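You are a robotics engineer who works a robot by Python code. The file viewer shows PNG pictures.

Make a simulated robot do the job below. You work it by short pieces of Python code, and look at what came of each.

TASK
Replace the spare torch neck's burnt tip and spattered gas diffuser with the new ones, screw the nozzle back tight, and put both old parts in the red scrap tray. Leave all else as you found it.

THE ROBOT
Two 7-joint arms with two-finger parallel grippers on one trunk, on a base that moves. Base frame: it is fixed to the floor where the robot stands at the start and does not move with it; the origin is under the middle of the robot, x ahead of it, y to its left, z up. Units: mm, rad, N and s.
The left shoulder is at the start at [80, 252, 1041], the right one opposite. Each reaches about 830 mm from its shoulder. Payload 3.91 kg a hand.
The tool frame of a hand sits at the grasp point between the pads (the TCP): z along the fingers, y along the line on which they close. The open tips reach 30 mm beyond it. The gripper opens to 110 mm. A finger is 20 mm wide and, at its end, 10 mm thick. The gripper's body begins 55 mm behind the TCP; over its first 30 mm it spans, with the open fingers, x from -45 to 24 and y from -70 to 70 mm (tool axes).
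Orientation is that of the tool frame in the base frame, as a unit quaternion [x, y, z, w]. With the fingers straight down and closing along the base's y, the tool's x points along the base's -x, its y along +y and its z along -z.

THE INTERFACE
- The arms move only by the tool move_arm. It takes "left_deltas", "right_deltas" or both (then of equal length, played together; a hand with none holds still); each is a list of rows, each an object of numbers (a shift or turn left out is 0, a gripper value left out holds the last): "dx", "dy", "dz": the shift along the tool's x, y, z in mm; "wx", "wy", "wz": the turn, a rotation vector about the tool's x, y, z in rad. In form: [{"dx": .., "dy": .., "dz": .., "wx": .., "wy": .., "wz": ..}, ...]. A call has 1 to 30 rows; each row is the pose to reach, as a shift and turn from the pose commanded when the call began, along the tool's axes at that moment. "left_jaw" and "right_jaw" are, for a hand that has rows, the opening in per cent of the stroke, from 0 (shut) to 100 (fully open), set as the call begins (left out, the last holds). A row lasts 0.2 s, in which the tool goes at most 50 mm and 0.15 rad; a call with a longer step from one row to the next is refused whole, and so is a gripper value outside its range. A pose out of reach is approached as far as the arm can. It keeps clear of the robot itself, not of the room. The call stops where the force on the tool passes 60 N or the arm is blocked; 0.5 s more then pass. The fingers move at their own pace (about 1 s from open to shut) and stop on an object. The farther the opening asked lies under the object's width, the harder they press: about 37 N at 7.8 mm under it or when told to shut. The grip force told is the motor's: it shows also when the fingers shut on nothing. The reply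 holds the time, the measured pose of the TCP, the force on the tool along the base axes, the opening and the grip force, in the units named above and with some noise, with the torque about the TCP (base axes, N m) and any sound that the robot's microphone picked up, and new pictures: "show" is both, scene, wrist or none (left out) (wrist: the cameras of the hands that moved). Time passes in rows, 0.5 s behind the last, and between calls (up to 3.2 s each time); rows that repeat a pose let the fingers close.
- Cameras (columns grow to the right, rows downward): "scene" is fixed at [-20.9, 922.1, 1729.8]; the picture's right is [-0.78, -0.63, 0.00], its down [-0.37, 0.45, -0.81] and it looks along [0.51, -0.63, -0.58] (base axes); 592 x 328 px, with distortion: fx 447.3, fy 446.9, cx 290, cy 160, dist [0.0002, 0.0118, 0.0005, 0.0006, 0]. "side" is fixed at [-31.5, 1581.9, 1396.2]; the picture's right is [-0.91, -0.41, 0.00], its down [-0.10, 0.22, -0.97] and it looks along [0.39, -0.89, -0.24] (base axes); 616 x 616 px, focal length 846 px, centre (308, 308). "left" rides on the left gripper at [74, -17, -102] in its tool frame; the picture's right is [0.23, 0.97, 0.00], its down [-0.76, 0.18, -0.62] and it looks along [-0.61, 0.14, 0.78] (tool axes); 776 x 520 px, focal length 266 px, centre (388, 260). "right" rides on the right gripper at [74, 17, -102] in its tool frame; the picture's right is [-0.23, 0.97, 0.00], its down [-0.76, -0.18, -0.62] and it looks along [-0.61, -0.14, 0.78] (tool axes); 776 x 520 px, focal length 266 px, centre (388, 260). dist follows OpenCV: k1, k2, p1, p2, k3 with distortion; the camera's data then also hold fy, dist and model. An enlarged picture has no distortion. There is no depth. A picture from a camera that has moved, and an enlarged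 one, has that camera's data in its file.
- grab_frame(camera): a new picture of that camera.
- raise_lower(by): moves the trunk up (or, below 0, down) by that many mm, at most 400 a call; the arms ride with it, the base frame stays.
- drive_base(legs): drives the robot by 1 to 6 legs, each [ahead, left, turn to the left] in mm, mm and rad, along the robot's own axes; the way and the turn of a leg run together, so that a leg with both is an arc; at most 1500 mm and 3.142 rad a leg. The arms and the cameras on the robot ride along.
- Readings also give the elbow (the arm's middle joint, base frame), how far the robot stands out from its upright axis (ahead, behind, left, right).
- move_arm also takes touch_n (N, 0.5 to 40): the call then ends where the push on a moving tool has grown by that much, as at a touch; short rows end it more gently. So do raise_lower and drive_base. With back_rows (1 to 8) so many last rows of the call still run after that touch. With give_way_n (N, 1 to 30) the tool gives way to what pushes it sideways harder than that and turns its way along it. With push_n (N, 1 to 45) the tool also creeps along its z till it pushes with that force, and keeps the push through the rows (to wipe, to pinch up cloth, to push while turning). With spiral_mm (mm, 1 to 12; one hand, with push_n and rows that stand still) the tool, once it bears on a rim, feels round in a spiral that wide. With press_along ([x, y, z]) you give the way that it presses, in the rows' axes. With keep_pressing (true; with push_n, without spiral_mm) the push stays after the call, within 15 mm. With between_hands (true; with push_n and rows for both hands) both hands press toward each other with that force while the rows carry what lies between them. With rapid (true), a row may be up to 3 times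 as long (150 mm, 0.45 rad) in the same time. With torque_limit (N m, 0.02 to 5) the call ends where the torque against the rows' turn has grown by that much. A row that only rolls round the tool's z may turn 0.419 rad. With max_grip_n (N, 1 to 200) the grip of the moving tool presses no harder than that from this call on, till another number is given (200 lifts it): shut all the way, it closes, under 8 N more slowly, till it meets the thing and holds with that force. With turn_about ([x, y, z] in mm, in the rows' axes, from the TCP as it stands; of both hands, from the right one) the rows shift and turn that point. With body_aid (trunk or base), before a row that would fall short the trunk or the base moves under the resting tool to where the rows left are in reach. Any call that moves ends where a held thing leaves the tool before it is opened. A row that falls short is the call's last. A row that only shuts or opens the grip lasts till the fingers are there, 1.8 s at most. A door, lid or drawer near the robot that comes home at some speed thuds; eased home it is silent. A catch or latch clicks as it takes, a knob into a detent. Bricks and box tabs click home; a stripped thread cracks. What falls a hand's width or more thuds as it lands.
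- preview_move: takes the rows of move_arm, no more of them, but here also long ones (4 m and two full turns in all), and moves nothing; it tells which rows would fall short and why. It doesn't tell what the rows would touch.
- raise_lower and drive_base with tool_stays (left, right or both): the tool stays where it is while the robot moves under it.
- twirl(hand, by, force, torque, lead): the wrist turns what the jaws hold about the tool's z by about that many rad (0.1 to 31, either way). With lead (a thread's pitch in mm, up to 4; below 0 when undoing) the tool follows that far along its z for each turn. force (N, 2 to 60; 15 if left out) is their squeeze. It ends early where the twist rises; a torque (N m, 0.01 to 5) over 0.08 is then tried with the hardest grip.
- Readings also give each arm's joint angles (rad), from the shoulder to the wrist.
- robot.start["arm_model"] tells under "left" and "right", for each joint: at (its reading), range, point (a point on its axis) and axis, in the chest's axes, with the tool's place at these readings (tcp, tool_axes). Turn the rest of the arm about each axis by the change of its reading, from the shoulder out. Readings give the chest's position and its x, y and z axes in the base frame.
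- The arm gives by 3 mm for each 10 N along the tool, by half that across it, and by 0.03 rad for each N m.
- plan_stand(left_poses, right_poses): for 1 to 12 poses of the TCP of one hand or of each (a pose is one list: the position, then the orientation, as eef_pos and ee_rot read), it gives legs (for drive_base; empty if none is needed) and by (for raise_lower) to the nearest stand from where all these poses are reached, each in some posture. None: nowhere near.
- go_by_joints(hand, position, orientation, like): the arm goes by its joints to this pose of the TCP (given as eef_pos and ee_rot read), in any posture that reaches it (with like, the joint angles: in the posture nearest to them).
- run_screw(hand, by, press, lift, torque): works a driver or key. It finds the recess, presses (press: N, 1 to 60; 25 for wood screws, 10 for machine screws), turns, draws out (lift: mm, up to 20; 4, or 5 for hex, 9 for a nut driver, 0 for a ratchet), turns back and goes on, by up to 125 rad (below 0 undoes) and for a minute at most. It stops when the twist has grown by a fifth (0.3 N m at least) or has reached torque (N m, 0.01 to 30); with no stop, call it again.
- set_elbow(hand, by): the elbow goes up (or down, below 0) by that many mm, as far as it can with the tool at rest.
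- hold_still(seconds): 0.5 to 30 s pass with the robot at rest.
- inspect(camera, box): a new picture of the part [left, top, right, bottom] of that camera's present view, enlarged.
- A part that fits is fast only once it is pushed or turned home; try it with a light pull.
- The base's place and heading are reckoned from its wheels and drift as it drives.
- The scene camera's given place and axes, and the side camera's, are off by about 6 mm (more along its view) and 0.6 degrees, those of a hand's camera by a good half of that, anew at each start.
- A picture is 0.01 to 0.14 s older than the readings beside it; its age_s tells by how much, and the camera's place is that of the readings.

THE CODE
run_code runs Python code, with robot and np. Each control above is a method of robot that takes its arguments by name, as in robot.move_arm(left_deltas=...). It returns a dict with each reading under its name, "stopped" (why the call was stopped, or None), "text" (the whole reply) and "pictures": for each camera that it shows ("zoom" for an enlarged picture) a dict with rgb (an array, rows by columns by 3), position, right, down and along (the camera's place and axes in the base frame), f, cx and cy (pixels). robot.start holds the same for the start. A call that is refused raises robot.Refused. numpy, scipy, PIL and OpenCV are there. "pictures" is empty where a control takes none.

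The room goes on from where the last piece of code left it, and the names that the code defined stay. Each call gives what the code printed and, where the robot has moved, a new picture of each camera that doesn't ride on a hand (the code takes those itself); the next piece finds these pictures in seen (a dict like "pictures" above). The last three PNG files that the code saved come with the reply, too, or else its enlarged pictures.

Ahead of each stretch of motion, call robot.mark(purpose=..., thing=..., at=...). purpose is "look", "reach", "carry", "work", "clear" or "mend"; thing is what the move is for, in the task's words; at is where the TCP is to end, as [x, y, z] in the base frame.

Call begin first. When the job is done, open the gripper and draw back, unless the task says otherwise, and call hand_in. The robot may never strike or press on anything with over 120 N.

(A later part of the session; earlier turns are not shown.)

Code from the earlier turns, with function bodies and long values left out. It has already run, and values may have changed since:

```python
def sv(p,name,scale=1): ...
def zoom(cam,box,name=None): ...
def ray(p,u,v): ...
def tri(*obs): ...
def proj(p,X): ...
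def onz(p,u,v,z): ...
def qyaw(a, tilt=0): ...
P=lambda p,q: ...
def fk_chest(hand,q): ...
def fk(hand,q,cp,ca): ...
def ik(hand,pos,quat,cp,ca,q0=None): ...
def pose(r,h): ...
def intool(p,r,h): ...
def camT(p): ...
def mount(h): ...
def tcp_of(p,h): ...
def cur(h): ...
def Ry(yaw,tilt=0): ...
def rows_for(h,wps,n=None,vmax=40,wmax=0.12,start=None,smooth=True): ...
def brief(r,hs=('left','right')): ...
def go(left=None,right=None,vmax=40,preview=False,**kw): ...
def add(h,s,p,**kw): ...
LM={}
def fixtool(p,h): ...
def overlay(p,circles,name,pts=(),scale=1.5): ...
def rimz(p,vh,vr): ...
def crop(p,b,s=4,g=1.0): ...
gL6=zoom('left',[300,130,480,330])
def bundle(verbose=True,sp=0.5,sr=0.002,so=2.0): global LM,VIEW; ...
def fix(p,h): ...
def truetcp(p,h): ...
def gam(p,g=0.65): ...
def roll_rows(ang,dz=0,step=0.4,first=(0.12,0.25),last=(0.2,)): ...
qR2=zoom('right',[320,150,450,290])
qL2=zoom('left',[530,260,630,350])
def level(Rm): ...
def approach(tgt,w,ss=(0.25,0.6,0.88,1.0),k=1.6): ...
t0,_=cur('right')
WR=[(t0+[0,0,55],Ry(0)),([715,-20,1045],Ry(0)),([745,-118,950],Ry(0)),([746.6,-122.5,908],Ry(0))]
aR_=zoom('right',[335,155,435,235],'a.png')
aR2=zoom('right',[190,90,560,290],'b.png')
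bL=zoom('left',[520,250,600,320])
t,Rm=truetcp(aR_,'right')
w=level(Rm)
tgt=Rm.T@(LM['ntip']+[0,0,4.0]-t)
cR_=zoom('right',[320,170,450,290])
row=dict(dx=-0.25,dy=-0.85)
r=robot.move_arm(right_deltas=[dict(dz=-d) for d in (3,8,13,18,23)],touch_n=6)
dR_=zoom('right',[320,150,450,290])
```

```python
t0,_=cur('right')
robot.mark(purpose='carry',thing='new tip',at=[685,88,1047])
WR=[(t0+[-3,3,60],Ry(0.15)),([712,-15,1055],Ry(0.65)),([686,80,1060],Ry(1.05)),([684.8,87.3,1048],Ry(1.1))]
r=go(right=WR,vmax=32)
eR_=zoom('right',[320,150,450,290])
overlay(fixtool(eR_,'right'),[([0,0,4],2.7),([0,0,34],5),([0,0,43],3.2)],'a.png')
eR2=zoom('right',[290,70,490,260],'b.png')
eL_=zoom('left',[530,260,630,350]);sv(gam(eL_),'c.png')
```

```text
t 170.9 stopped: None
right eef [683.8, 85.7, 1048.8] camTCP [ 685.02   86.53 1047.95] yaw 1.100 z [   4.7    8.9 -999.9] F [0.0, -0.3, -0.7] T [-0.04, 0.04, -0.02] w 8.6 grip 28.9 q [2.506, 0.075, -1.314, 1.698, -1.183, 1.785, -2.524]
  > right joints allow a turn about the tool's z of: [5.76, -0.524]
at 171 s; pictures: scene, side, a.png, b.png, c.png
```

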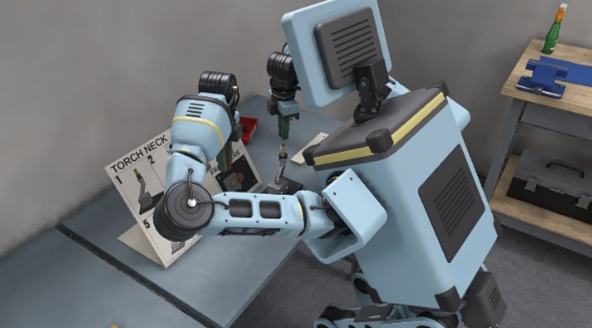

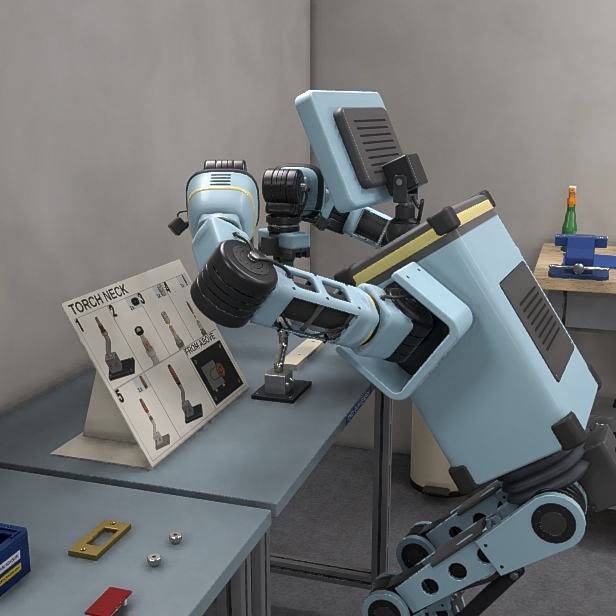

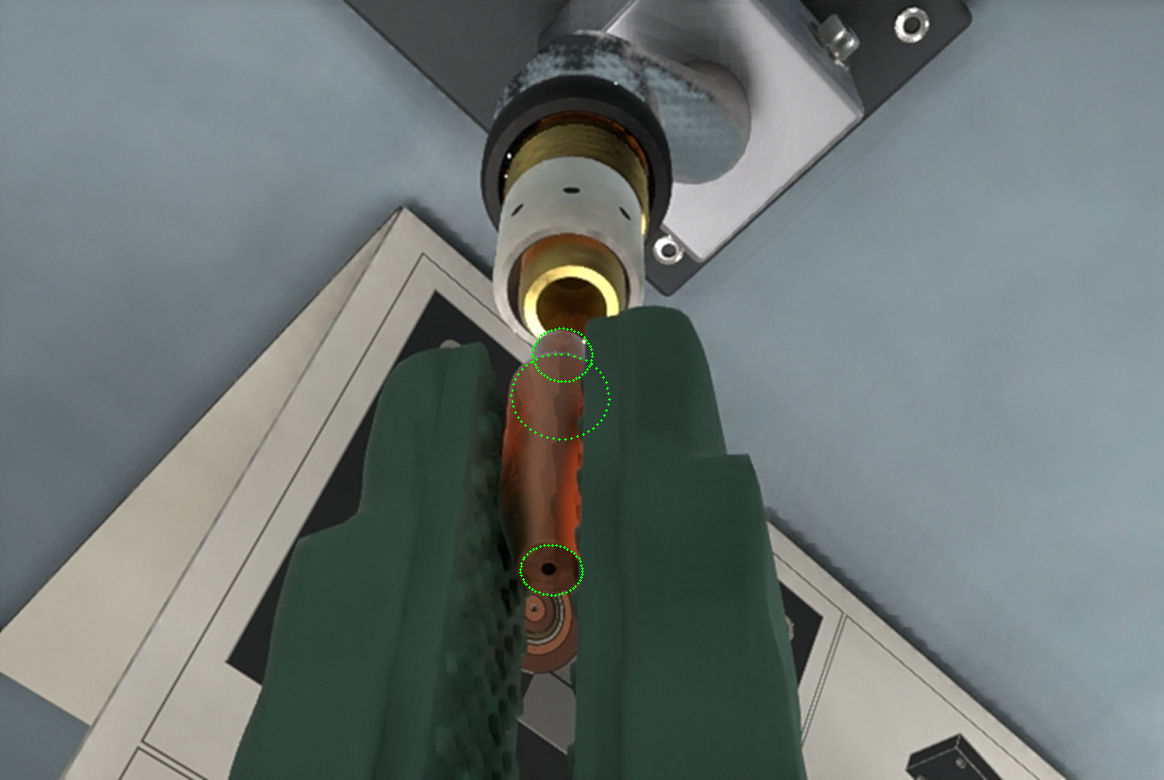

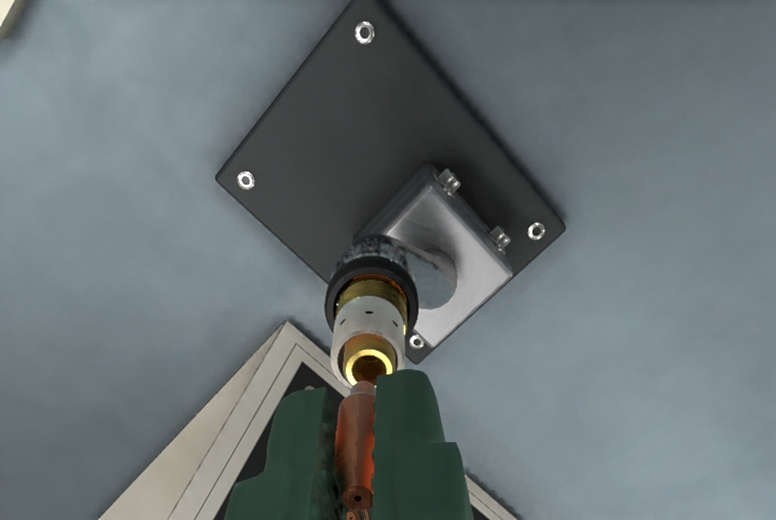

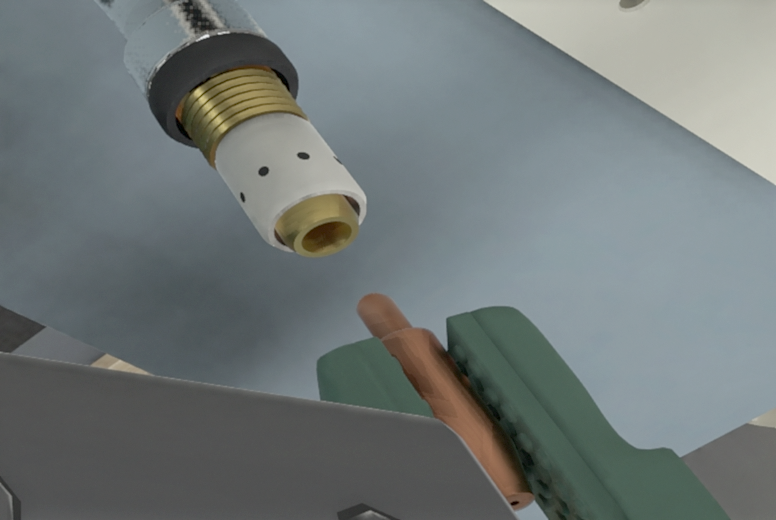

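```python
add('right',1,eR2,sNR=(365,32.5),sFR=(246,180),sNL=(536.5,231),sFL=(416.5,341.5))
add('right',1,eR_,stem=(571.5/1.5,308.5/1.5),sNL=(911.5/1.5,24.5/1.5),sFL=(668.5/1.5,250/1.5))
bundle(verbose=False,sp=0.7)
t,Rm=truetcp(eR_,'right');S=LM['stem'];print(t,Rm[:,2]*1000,'stem in tool',Rm.T@(S-t),S)
eL_['position']=qL2['position'];fl=fix(eL_,'left');d=np.array([326,238])-proj(fl,S);print(d)
fl=dict(fl,cx=fl['cx']+d[0],cy=fl['cy']+d[1])
X,e=tri((fl,374,309.5),(fix(eR_,'right'),560/1.5,357/1.5));print('stub end',X,e,X-S,Rm.T@(X-t))
X2,e=tri((fl,516,503),(fix(eR_,'right'),548.5/1.5,569/1.5));print('tip top',X2,e,X2-S,Rm.T@(X2-t))
# the same for the old tip, which came straight out
t_,Rm_=truetcp(qR2,'right');print('old',t_,Rm_[:,2]*1000,Rm_.T@(S-t_))
Xo,e=tri((fix(qL2,'left'),373,305.5),(fix(qR2,'right'),560/1.5,365/1.5));print('old stub',Xo-S,e,Rm_.T@(Xo-t_))
```

```text
[ 684.64   86.57 1048.51] [   3.84    7.14 -999.97] stem in tool [-1.51  0.45 56.71] [685.14  88.53 991.82]
[ 0.89 -0.54]
stub end [ 684.47   86.47 1006.8 ] [0.17 0.17] [-0.66 -2.05 14.98] [ 0.5   0.11 41.71]
tip top [ 684.64   86.17 1044.93] [0.08 0.08] [-0.49 -2.36 53.11] [ 0.39 -0.19  3.58]
old [ 685.81   88.21 1048.97] [  -3.1     0.8  -999.99] [-0.02  0.57 57.16]
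old stub [ 0.48  0.03 15.66] [0.46 0.46] [-0.25  0.2  41.49]
at 171 s; pictures: none, as the robot has not moved
```

```python
w=level(Rm);tgt=Rm.T@np.array([0.6,2.0,-9.5]);print(tgt,w)
robot.mark(purpose='carry',thing='new tip',at=[685,88,1039])
r=robot.move_arm(right_deltas=approach(tgt,w*0.8,ss=(0.35,0.75,1.0)));brief(r,('right',))
fR_=zoom('right',[320,150,450,290])
overlay(fixtool(fR_,'right'),[([0.3,0,47.2],5.2)],'a.png')
fL_=zoom('left',[535,265,615,335]);fL_['position']=qL2['position']
fl=fix(fL_,'left');fl=dict(fl,cx=fl['cx']+d[0]*1.25,cy=fl['cy']+d[1]*1.25)
overlay(gam(fl),[(S,5.2),(S+[0,0,5.7],3.2),(S+[0,0,13.2],5)],'b.png')
```

```text
[-1.98  0.37  9.52] [-0.    0.01  0.  ]
t 171.9 stopped: None
right eef [684.6, 86.0, 1040.0] camTCP [ 685.48   87.4  1039.47] yaw 1.099 z [   -1.4     2.4 -1000. ] F [0.8, 0.3, 0.0] T [0.02, 0.04, -0.05] w 8.6 grip 28.9 q [2.491, 0.072, -1.325, 1.703, -1.194, 1.778, -2.52]
  > right joints allow a turn about the tool's z of: [5.76, -0.524]
at 172 s; pictures: scene, side, a.png, b.png
```

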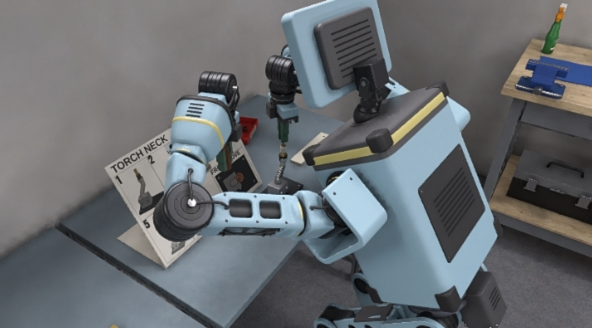

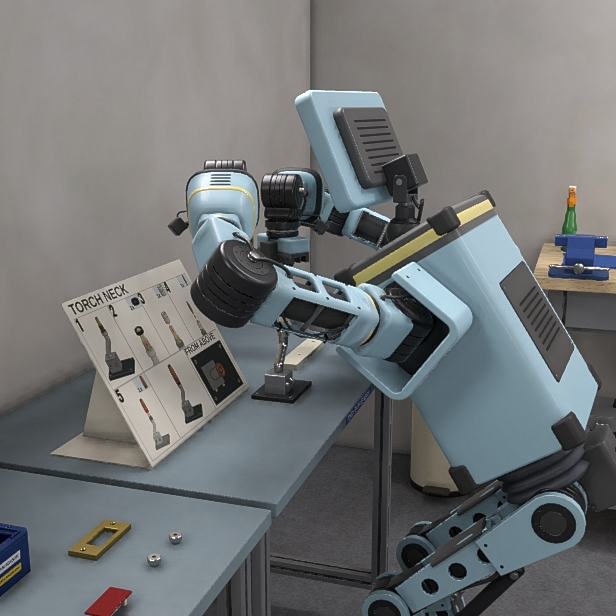

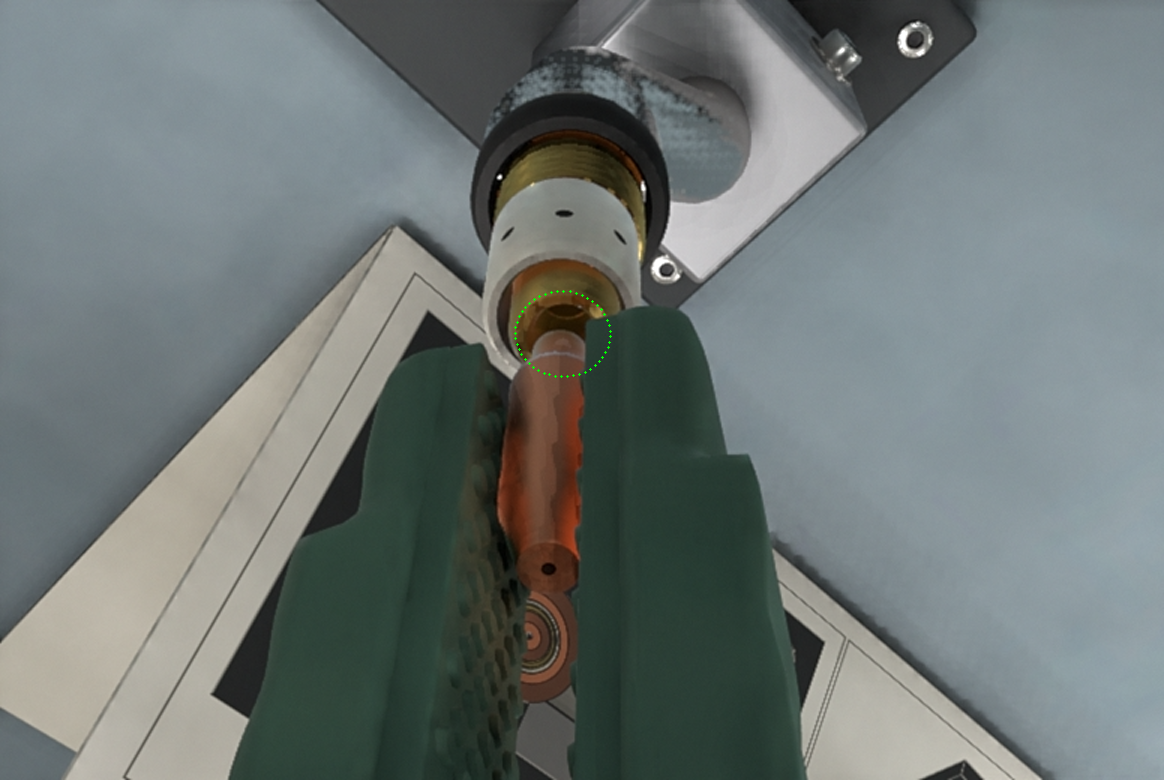

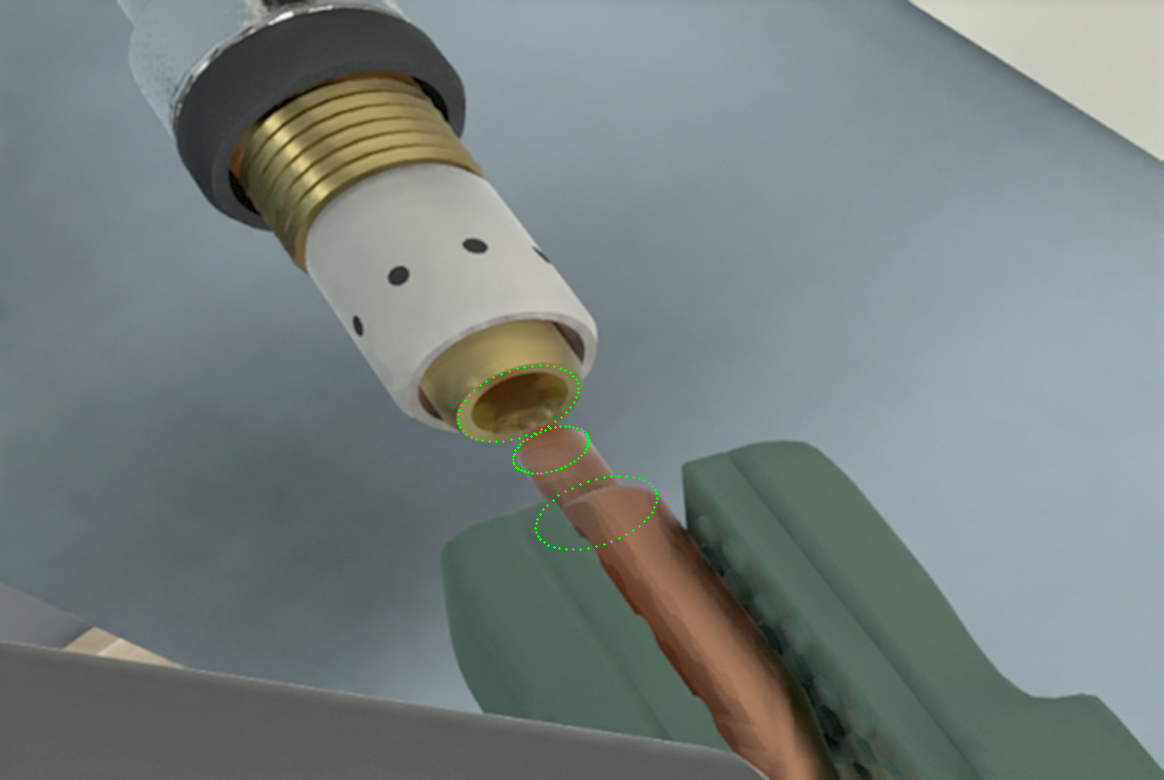

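```python
robot.mark(purpose='work',thing='new tip',at=[685,88,1026])
rows=[dict(dx=-0.2,dy=0.2,dz=d) for d in (2,4,6,8,10,12,13.5,15,16.5,18)]
r=robot.move_arm(right_deltas=rows,touch_n=8);brief(r,('right',))
gR_=zoom('right',[320,170,450,290])
overlay(fixtool(gR_,'right'),[([0.3,0,33.8],5.2),([0.3,0,4],2.7)],'a.png')
gL_=zoom('left',[535,265,615,335]);sv(gam(gL_),'b.png',1.5)
```

```text
t 174.5 stopped: stopped in row 10 (right hand): the force on the tool changed by as much as was asked; the commanded pose now lies on the row's line, as far along as the tool got
right eef [683.8, 88.0, 1026.3] camTCP [ 683.7    88.29 1025.78] yaw 1.101 z [   -2.1     1.5 -1000. ] F [1.0, 0.2, 0.3] T [-0.04, -0.02, 0.03] w 8.6 grip 28.9 q [2.466, 0.073, -1.34, 1.726, -1.216, 1.761, -2.512]
  > right joints allow a turn about the tool's z of: [5.76, -0.524]
  > stopped in row 10 (right hand): the force on the tool changed by as much as was asked; the commanded pose now lies on the row's line, as far along as the tool got
at 175 s; pictures: scene, side, a.png, b.png
```

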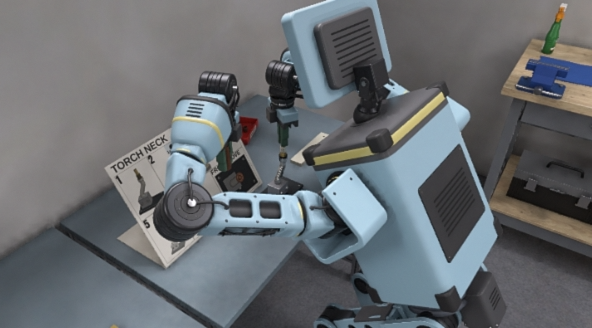

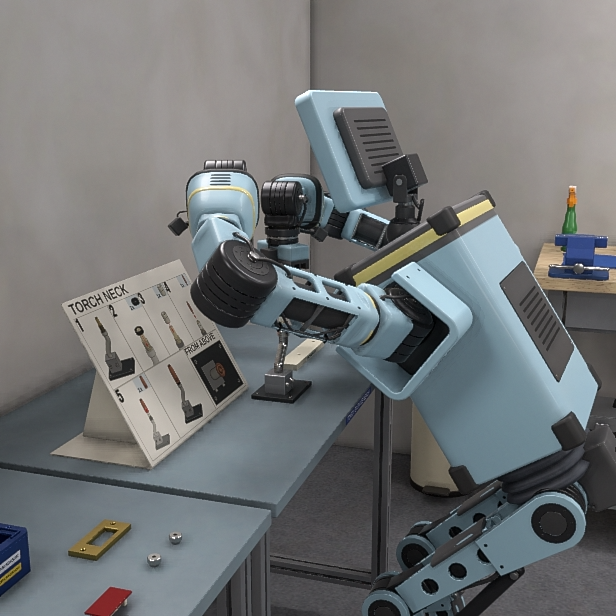

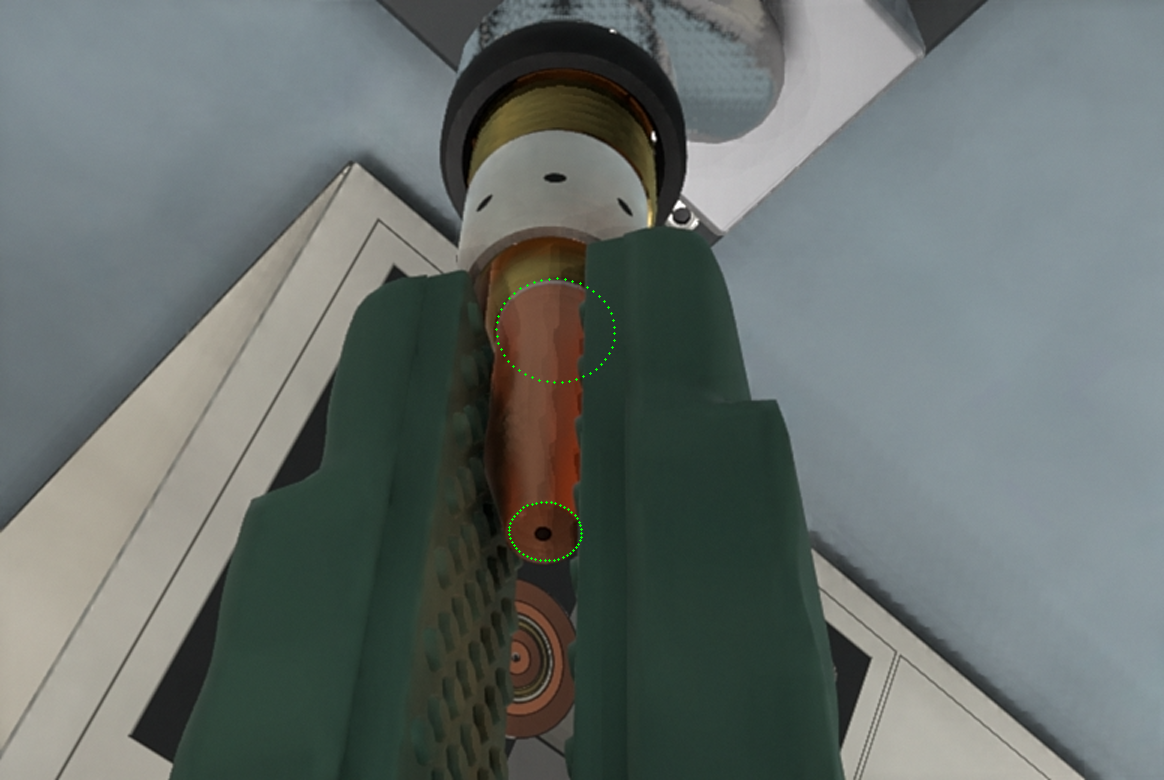

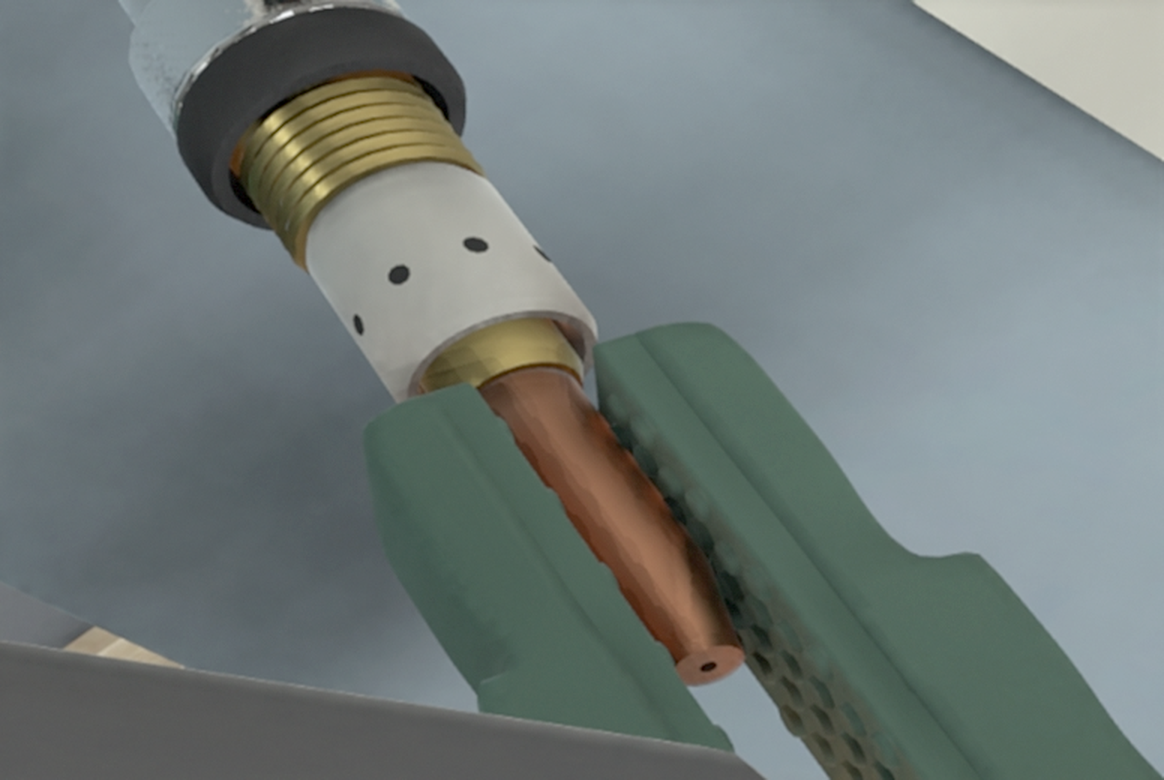

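```python
robot.mark(purpose='work',thing='new tip',at=[685,88,1026])
rows=[dict(dz=2.5)]+roll_rows(1.7,dz=2.5,step=0.28,first=(0.15,),last=(0.15,))
r=robot.move_arm(right_deltas=rows,torque_limit=0.15);brief(r,('right',))
hR_=zoom('right',[320,170,450,290])
overlay(fixtool(hR_,'right'),[([0.3,0,33.8],5.2),([0.3,0,4],2.7)],'a.png')
```

```text
t 176.5 stopped: None
right eef [683.7, 87.8, 1025.9] camTCP [ 684.46   87.39 1025.02] yaw -0.604 z [   -0.4    -0.6 -1000. ] F [0.4, -0.2, 7.1] T [-0.03, 0.01, 0.0] w 8.6 grip 28.7 q [2.644, 0.099, -1.529, 1.73, -1.075, 1.578, -0.887]
  > right joints allow a turn about the tool's z of: [4.014, -2.269]
at 176 s; pictures: scene, side, a.png
```

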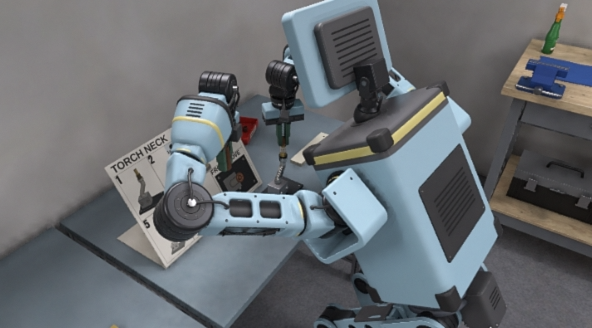

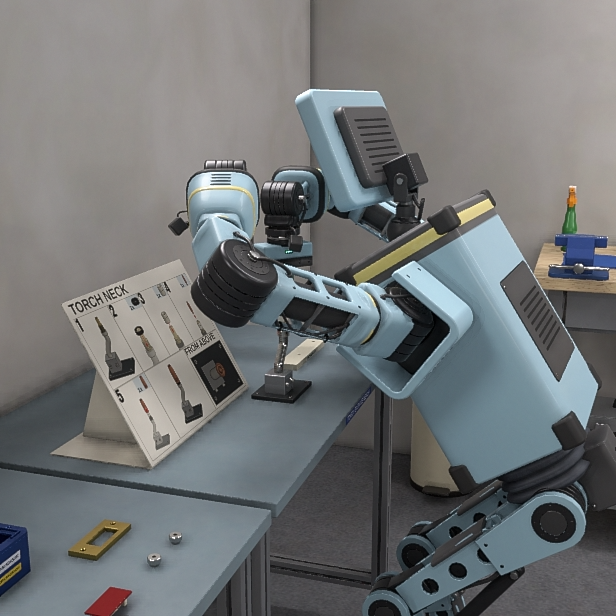

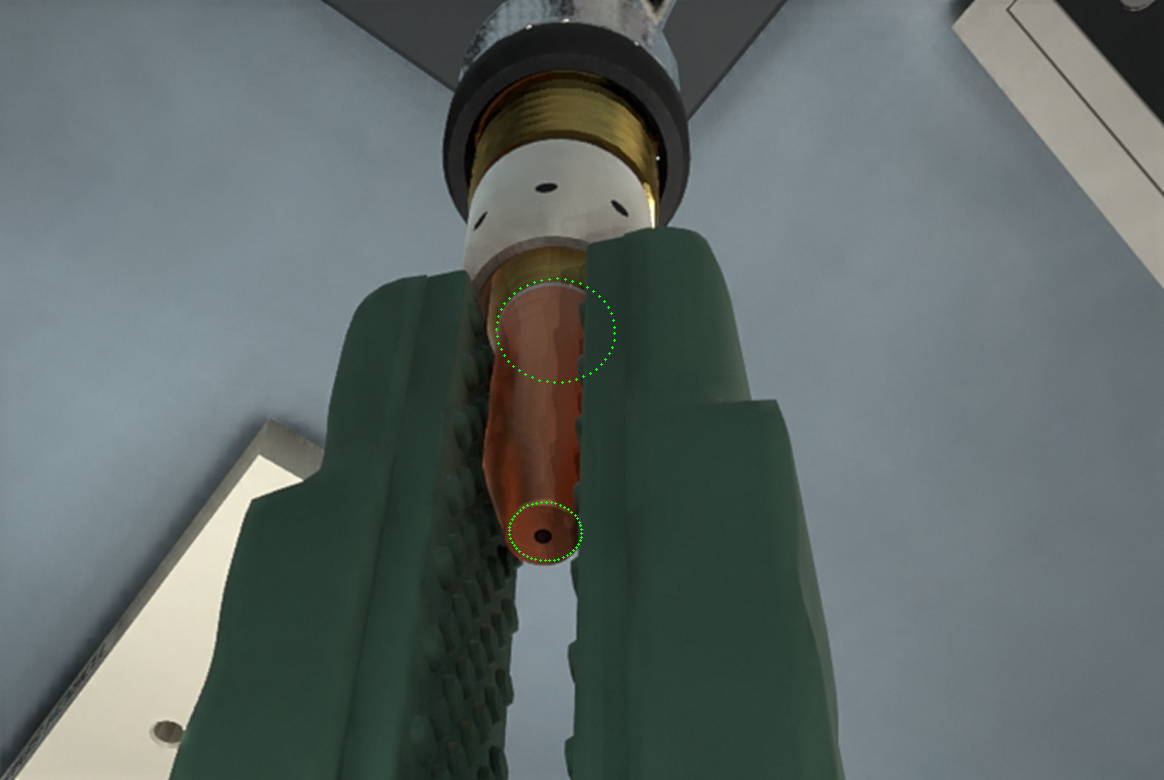

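```python
robot.mark(purpose='clear',thing='new tip',at=[690,-150,1075])
r=robot.move_arm(right_deltas=[dict(dz=-2.4),dict(dz=-2.4)],right_jaw=22);brief(r,('right',))
iR_=zoom('right',[320,170,450,290],'a.png')
t0,_=cur('right')
WR=[(t0+[0,0,58],Ry(-0.6)),([690,-150,1080],Ry(0.4))]
WL=[([685,100,1080],Ry(3.55)),([685,88.3,1072],Ry(3.55))]
rr=rows_for('right',WR,vmax=34);rl=rows_for('left',WL,vmax=34)
lag=5;rl=[dict(dx=0.0)]*lag+rl;n=max(len(rl),len(rr));rr+= [rr[-1]]*(n-len(rr));rl+=[rl[-1]]*(n-len(rl));print(n)
print(robot.preview_move(left_deltas=rl,right_deltas=rr)['text'])
robot.mark(purpose='carry',thing='nozzle',at=[685,88,1072])
r=robot.move_arm(left_deltas=rl,right_deltas=rr);brief(r)
nL1=zoom('left',[290,60,490,250],'b.png')
nR1=zoom('right',[590,150,776,310],'c.png')
```

```text
t 176.9 stopped: None
right eef [684.2, 87.8, 1024.2] camTCP [ 684.52   87.04 1024.93] yaw -0.601 z [   -0.5    -2.8 -1000. ] F [-1.3, -0.3, -0.1] T [0.0, -0.01, -0.01] w 24.6 grip 0.0 q [2.644, 0.098, -1.529, 1.731, -1.075, 1.578, -0.89]
  > right joints allow a turn about the tool's z of: [4.014, -2.269]
14
every row is in reach
t 180.1 stopped: None
left eef [686.0, 85.4, 1073.0] camTCP [ 683.69   86.14 1074.77] yaw -2.739 z [   -2.1     3.7 -1000. ] F [0.2, 0.2, -1.1] T [-0.03, 0.0, -0.03] w 25.9 grip 37.1 q [2.737, 0.398, -1.499, 1.887, -0.967, 1.674, 1.936]
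right eef [690.2, -149.0, 1079.9] camTCP [ 690.87 -149.31 1080.8 ] yaw 0.401 z [    1.1     1.4 -1000. ] F [0.1, 0.2, 0.0] T [0.04, 0.01, 0.01] w 24.6 grip 0.0 q [2.576, 0.764, -1.293, 2.04, -1.012, 1.908, -2.119]
  > left joints allow a turn about the tool's z of: [5.061, -1.047]
  > right joints allow a turn about the tool's z of: [5.236, -0.873]
at 180 s; pictures: scene, side, a.png, b.png, c.png
```

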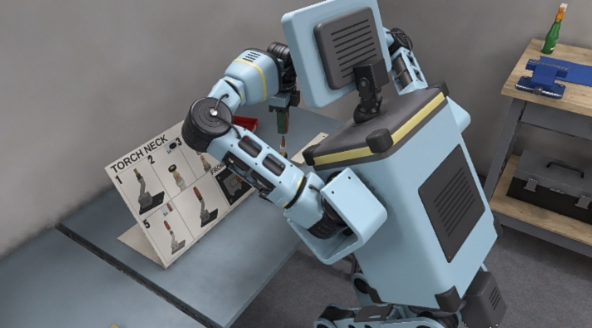

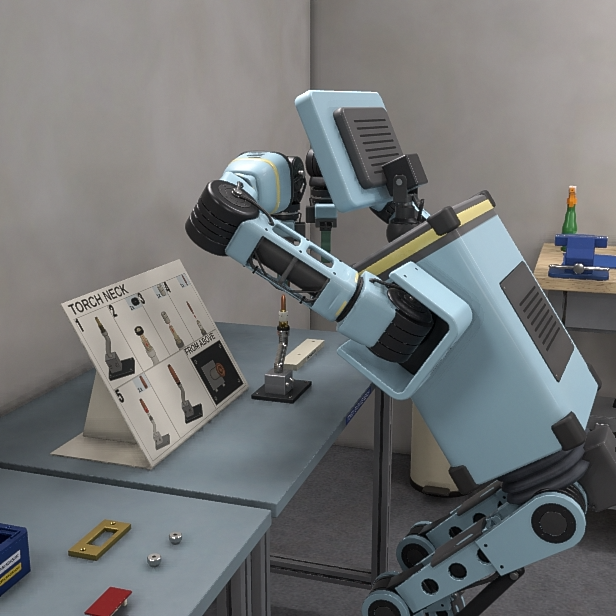

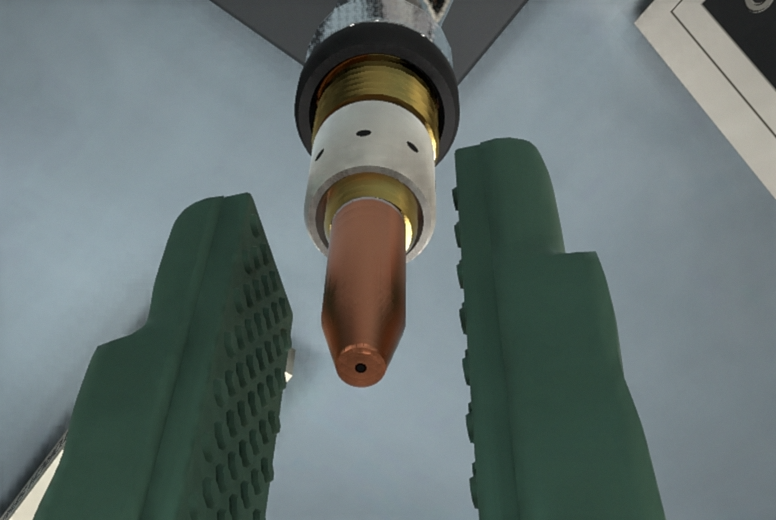

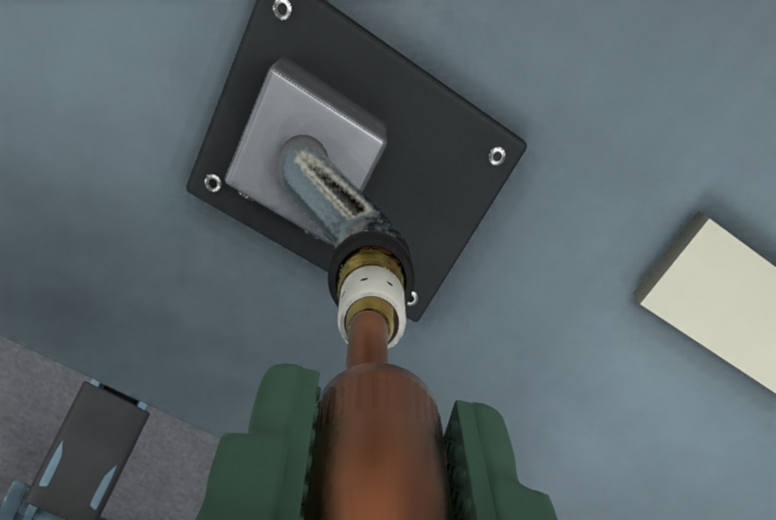

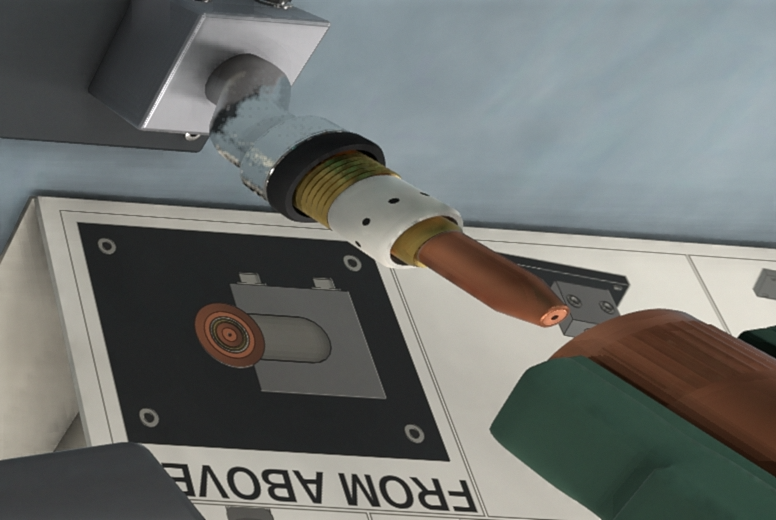

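```python
add('left',1,nL1,sFL=(282,9),sFR=(497,155.5),sNL=(212,183),bFL=(709.5,218),bNL=(640,304))
bundle(verbose=False,sp=0.7)
t,Rm=truetcp(nL1,'left');S=LM['stem'];print(t,Rm[:,2]*1000,'stem in tool',Rm.T@(S-t),S)
nL2=zoom('left',[300,130,480,330])
overlay(fix(nL2,'left'),[(S,5.2),(S-[0,0,24.2],10),(S-[0,0,34.5],13),(t+Rm@[0,0,-32.8],9.7),(t+Rm@[0,0,34],13)],'a.png')
sv(gL6,'b.png',1.5)
z=zoom('side',[245,265,325,345],'c.png')
```

```text
[ 685.04   86.06 1073.5 ] [   1.27    4.03 -999.99] stem in tool [ 0.6  -2.13 81.4 ] [684.87  88.59 992.11]
at 180 s; pictures: a.png, b.png, c.png
```

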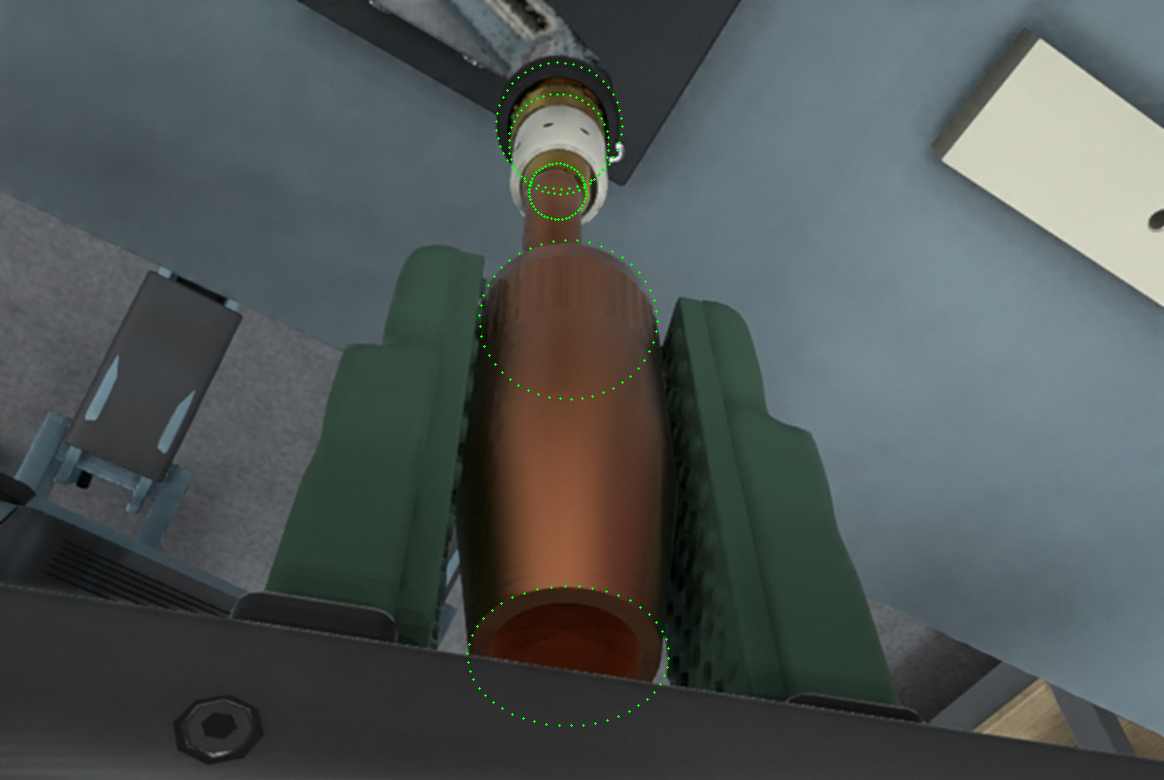

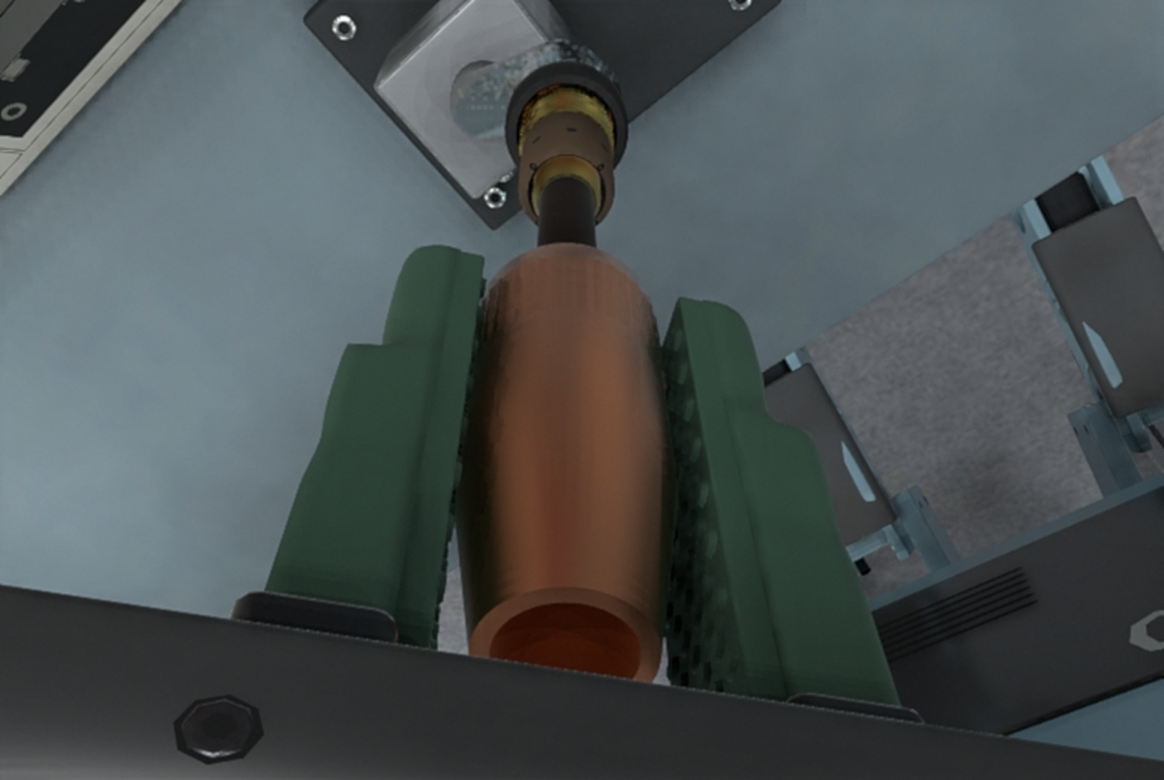

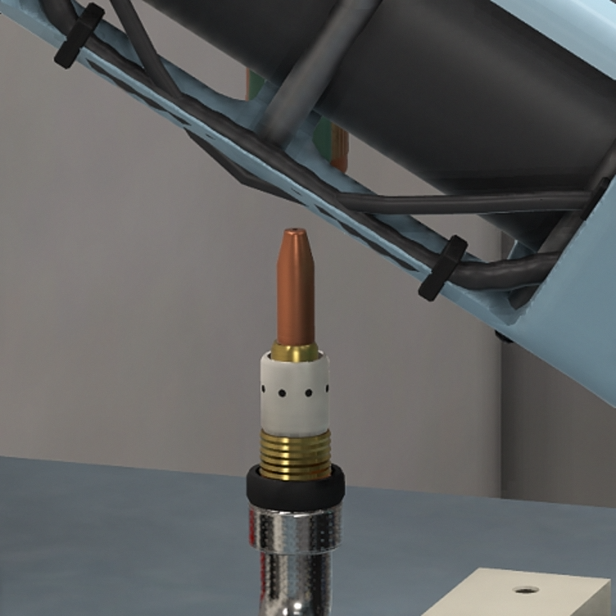

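```python
w=level(Rm);tgt=Rm.T@(np.array([S[0],S[1],1030.0])-t);print(tgt,w*1000)
robot.mark(purpose='carry',thing='nozzle',at=[685,88,1030])
r=robot.move_arm(left_deltas=approach(tgt,w*0.8,ss=(0.15,0.35,0.55,0.75,0.9,1.0),k=3),touch_n=6);brief(r,('left',))
oL1=zoom('left',[290,60,490,250],'b.png')
oR1=zoom('right',[620,170,740,270],'c.png')
```

```text
[ 0.71 -2.25 43.51] [-3.21 -2.74  0.  ]
t 182.3 stopped: None
left eef [683.9, 87.7, 1029.3] camTCP [ 684.73   88.99 1026.93] yaw -2.737 z [   -1.7     1.7 -1000. ] F [0.0, -1.1, -0.7] T [0.0, 0.06, -0.02] w 25.9 grip 37.5 q [2.672, 0.419, -1.543, 1.988, -1.042, 1.597, 1.977]
  > left joints allow a turn about the tool's z of: [5.061, -1.047]
at 182 s; pictures: scene, side, b.png, c.png
```

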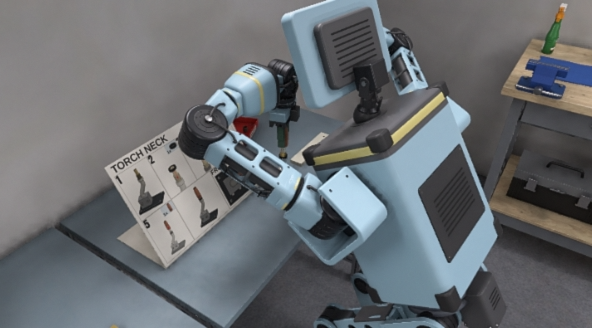

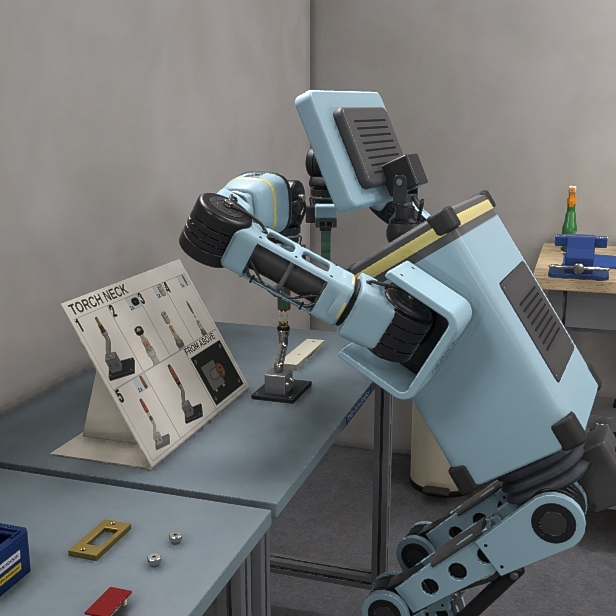

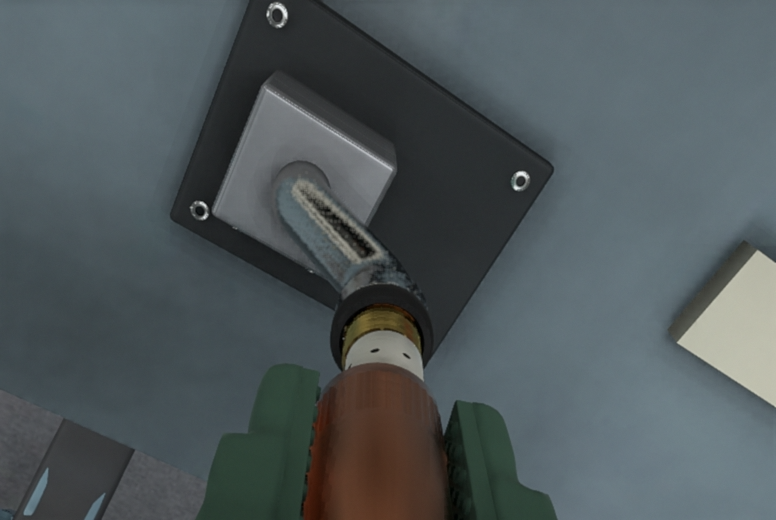

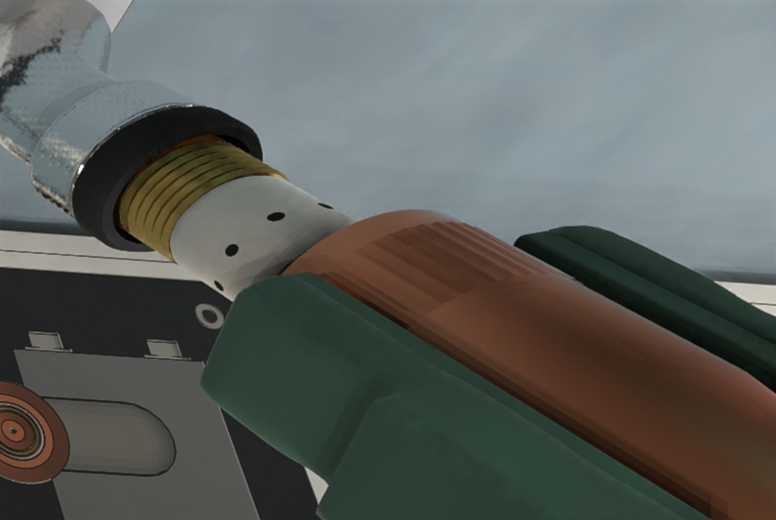

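```python
add('left',1,oL1,sFL=(277.5,15),sFR=(520,181),sNL=(200,210.5),bFL=(756.5,249),bNL=(677,343))
bundle(verbose=False,sp=0.7)
t,Rm=truetcp(oL1,'left');S=LM['stem'];w=level(Rm);tgt=Rm.T@(np.array([S[0],S[1],994.0])-t);print(t,Rm[:,2]*1000,tgt,w*1000)
assert np.abs(tgt[:2]).max()<2
robot.mark(purpose='carry',thing='nozzle',at=[685,88,998])
ds=[3,7,11,15,19,23,26,28.5,30.5,32.5,34.5,36]
rows=[dict(dx=float(tgt[0]),dy=float(tgt[1]),dz=d,wx=float(0.7*w[0]),wy=float(0.7*w[1])) for d in ds]
r=robot.move_arm(left_deltas=rows,touch_n=6);brief(r,('left',))
pL1=zoom('left',[300,130,480,330],'a.png')
pR1=zoom('right',[620,170,740,270],'b.png')
z=zoom('side',[255,290,315,350],'c.png')
```

```text
[ 684.17   89.25 1028.11] [   -2.3      1.27 -1000.  ] [ 0.49  1.02 34.11] [-2.07  1.62  0.  ]
t 185.1 stopped: stopped in row 11 (left hand): the force on the tool changed by as much as was asked; the commanded pose now lies on the row's line, as far along as the tool got
left eef [684.7, 87.8, 998.6] camTCP [684.68  88.77 998.96] yaw -2.732 z [    1.2    -3.  -1000. ] F [0.1, 0.1, -0.3] T [0.01, 0.02, -0.02] w 25.9 grip 37.1 q [2.627, 0.424, -1.576, 2.033, -1.105, 1.548, 2.002]
  > left joints allow a turn about the tool's z of: [5.061, -1.047]
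  > stopped in row 11 (left hand): the force on the tool changed by as much as was asked; the commanded pose now lies on the row's line, as far along as the tool got
at 185 s; pictures: scene, side, a.png, b.png, c.png
```

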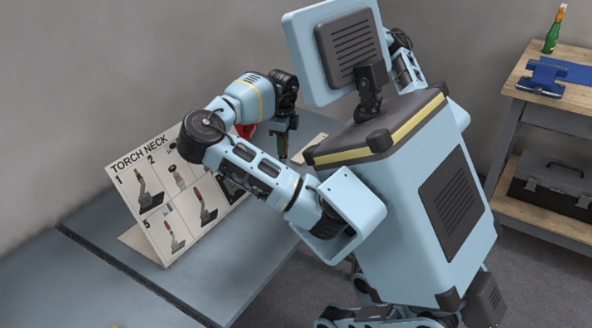

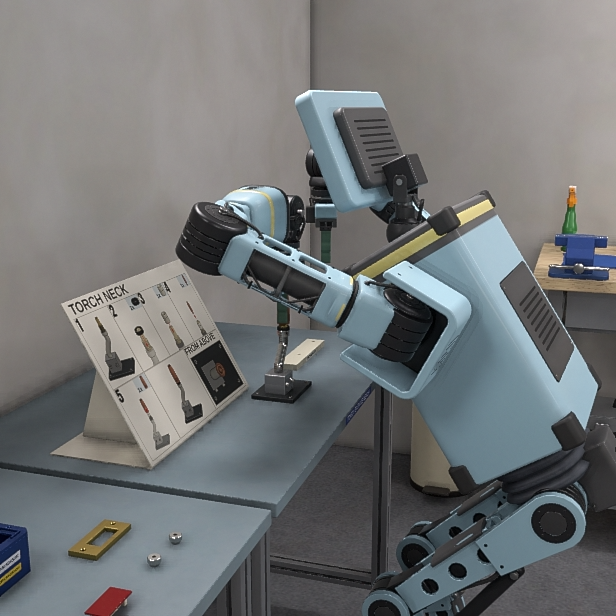

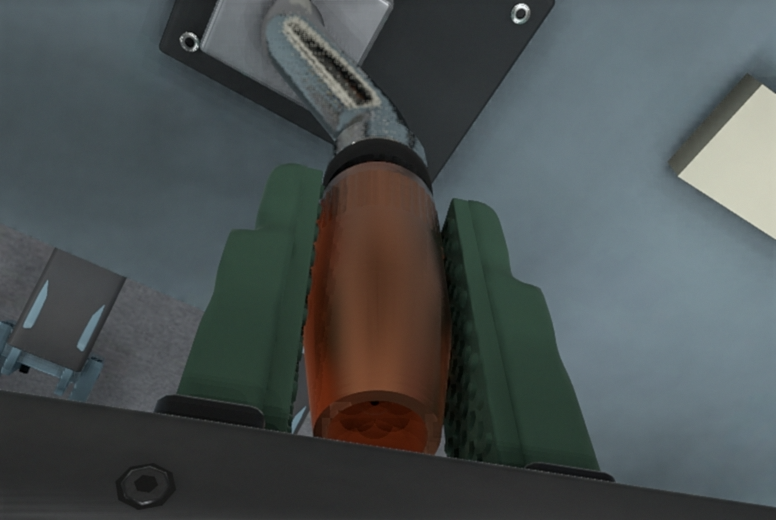

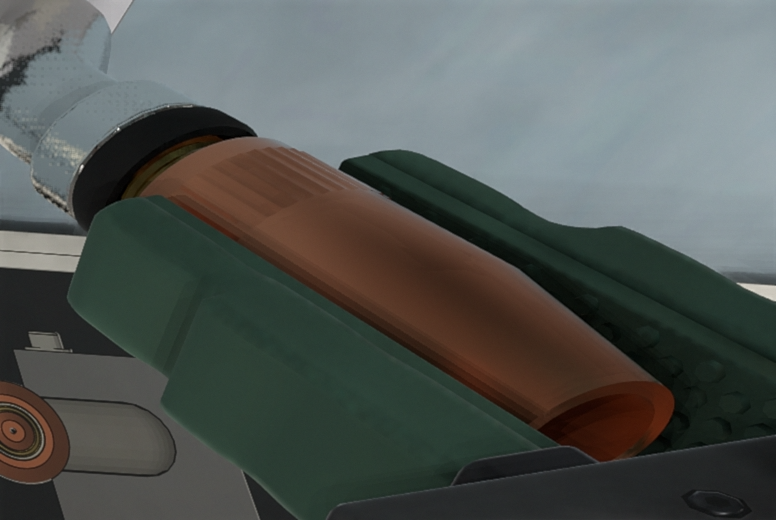

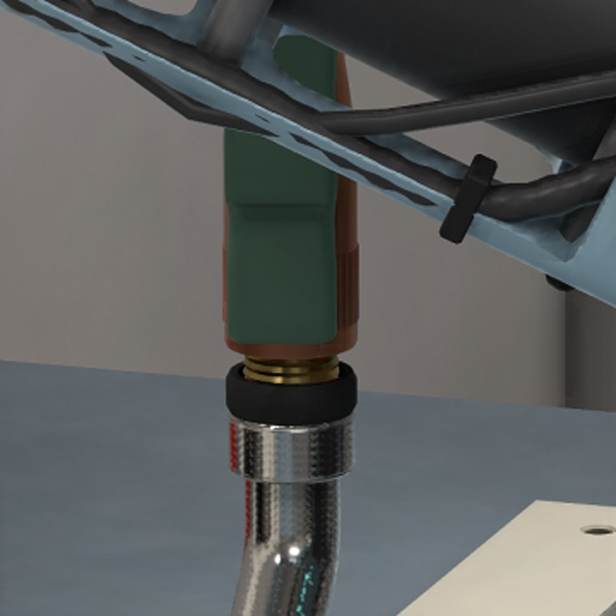

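```python
robot.mark(purpose='work',thing='nozzle',at=[685,88,997])
rows=[dict(dz=2.3)]+roll_rows(4.0,dz=2.3,step=0.36)
r=robot.move_arm(left_deltas=rows,torque_limit=0.3);brief(r,('left',))
pR2=zoom('right',[620,170,740,270],'b.png')
z=zoom('side',[255,290,315,350],'c.png')
```

```text
t 188.3 stopped: None
left eef [683.8, 87.0, 997.7] camTCP [683.11  87.86 997.64] yaw -0.452 z [    0.3    -1.3 -1000. ] F [-4.3, -0.1, 1.9] T [0.22, 0.13, 0.01] w 25.9 grip 37.0 q [2.386, 0.401, -1.34, 2.042, -1.23, 1.751, -1.904]
  > left joints allow a turn about the tool's z of: [1.047, -5.061]
at 188 s; pictures: scene, side, b.png, c.png
```

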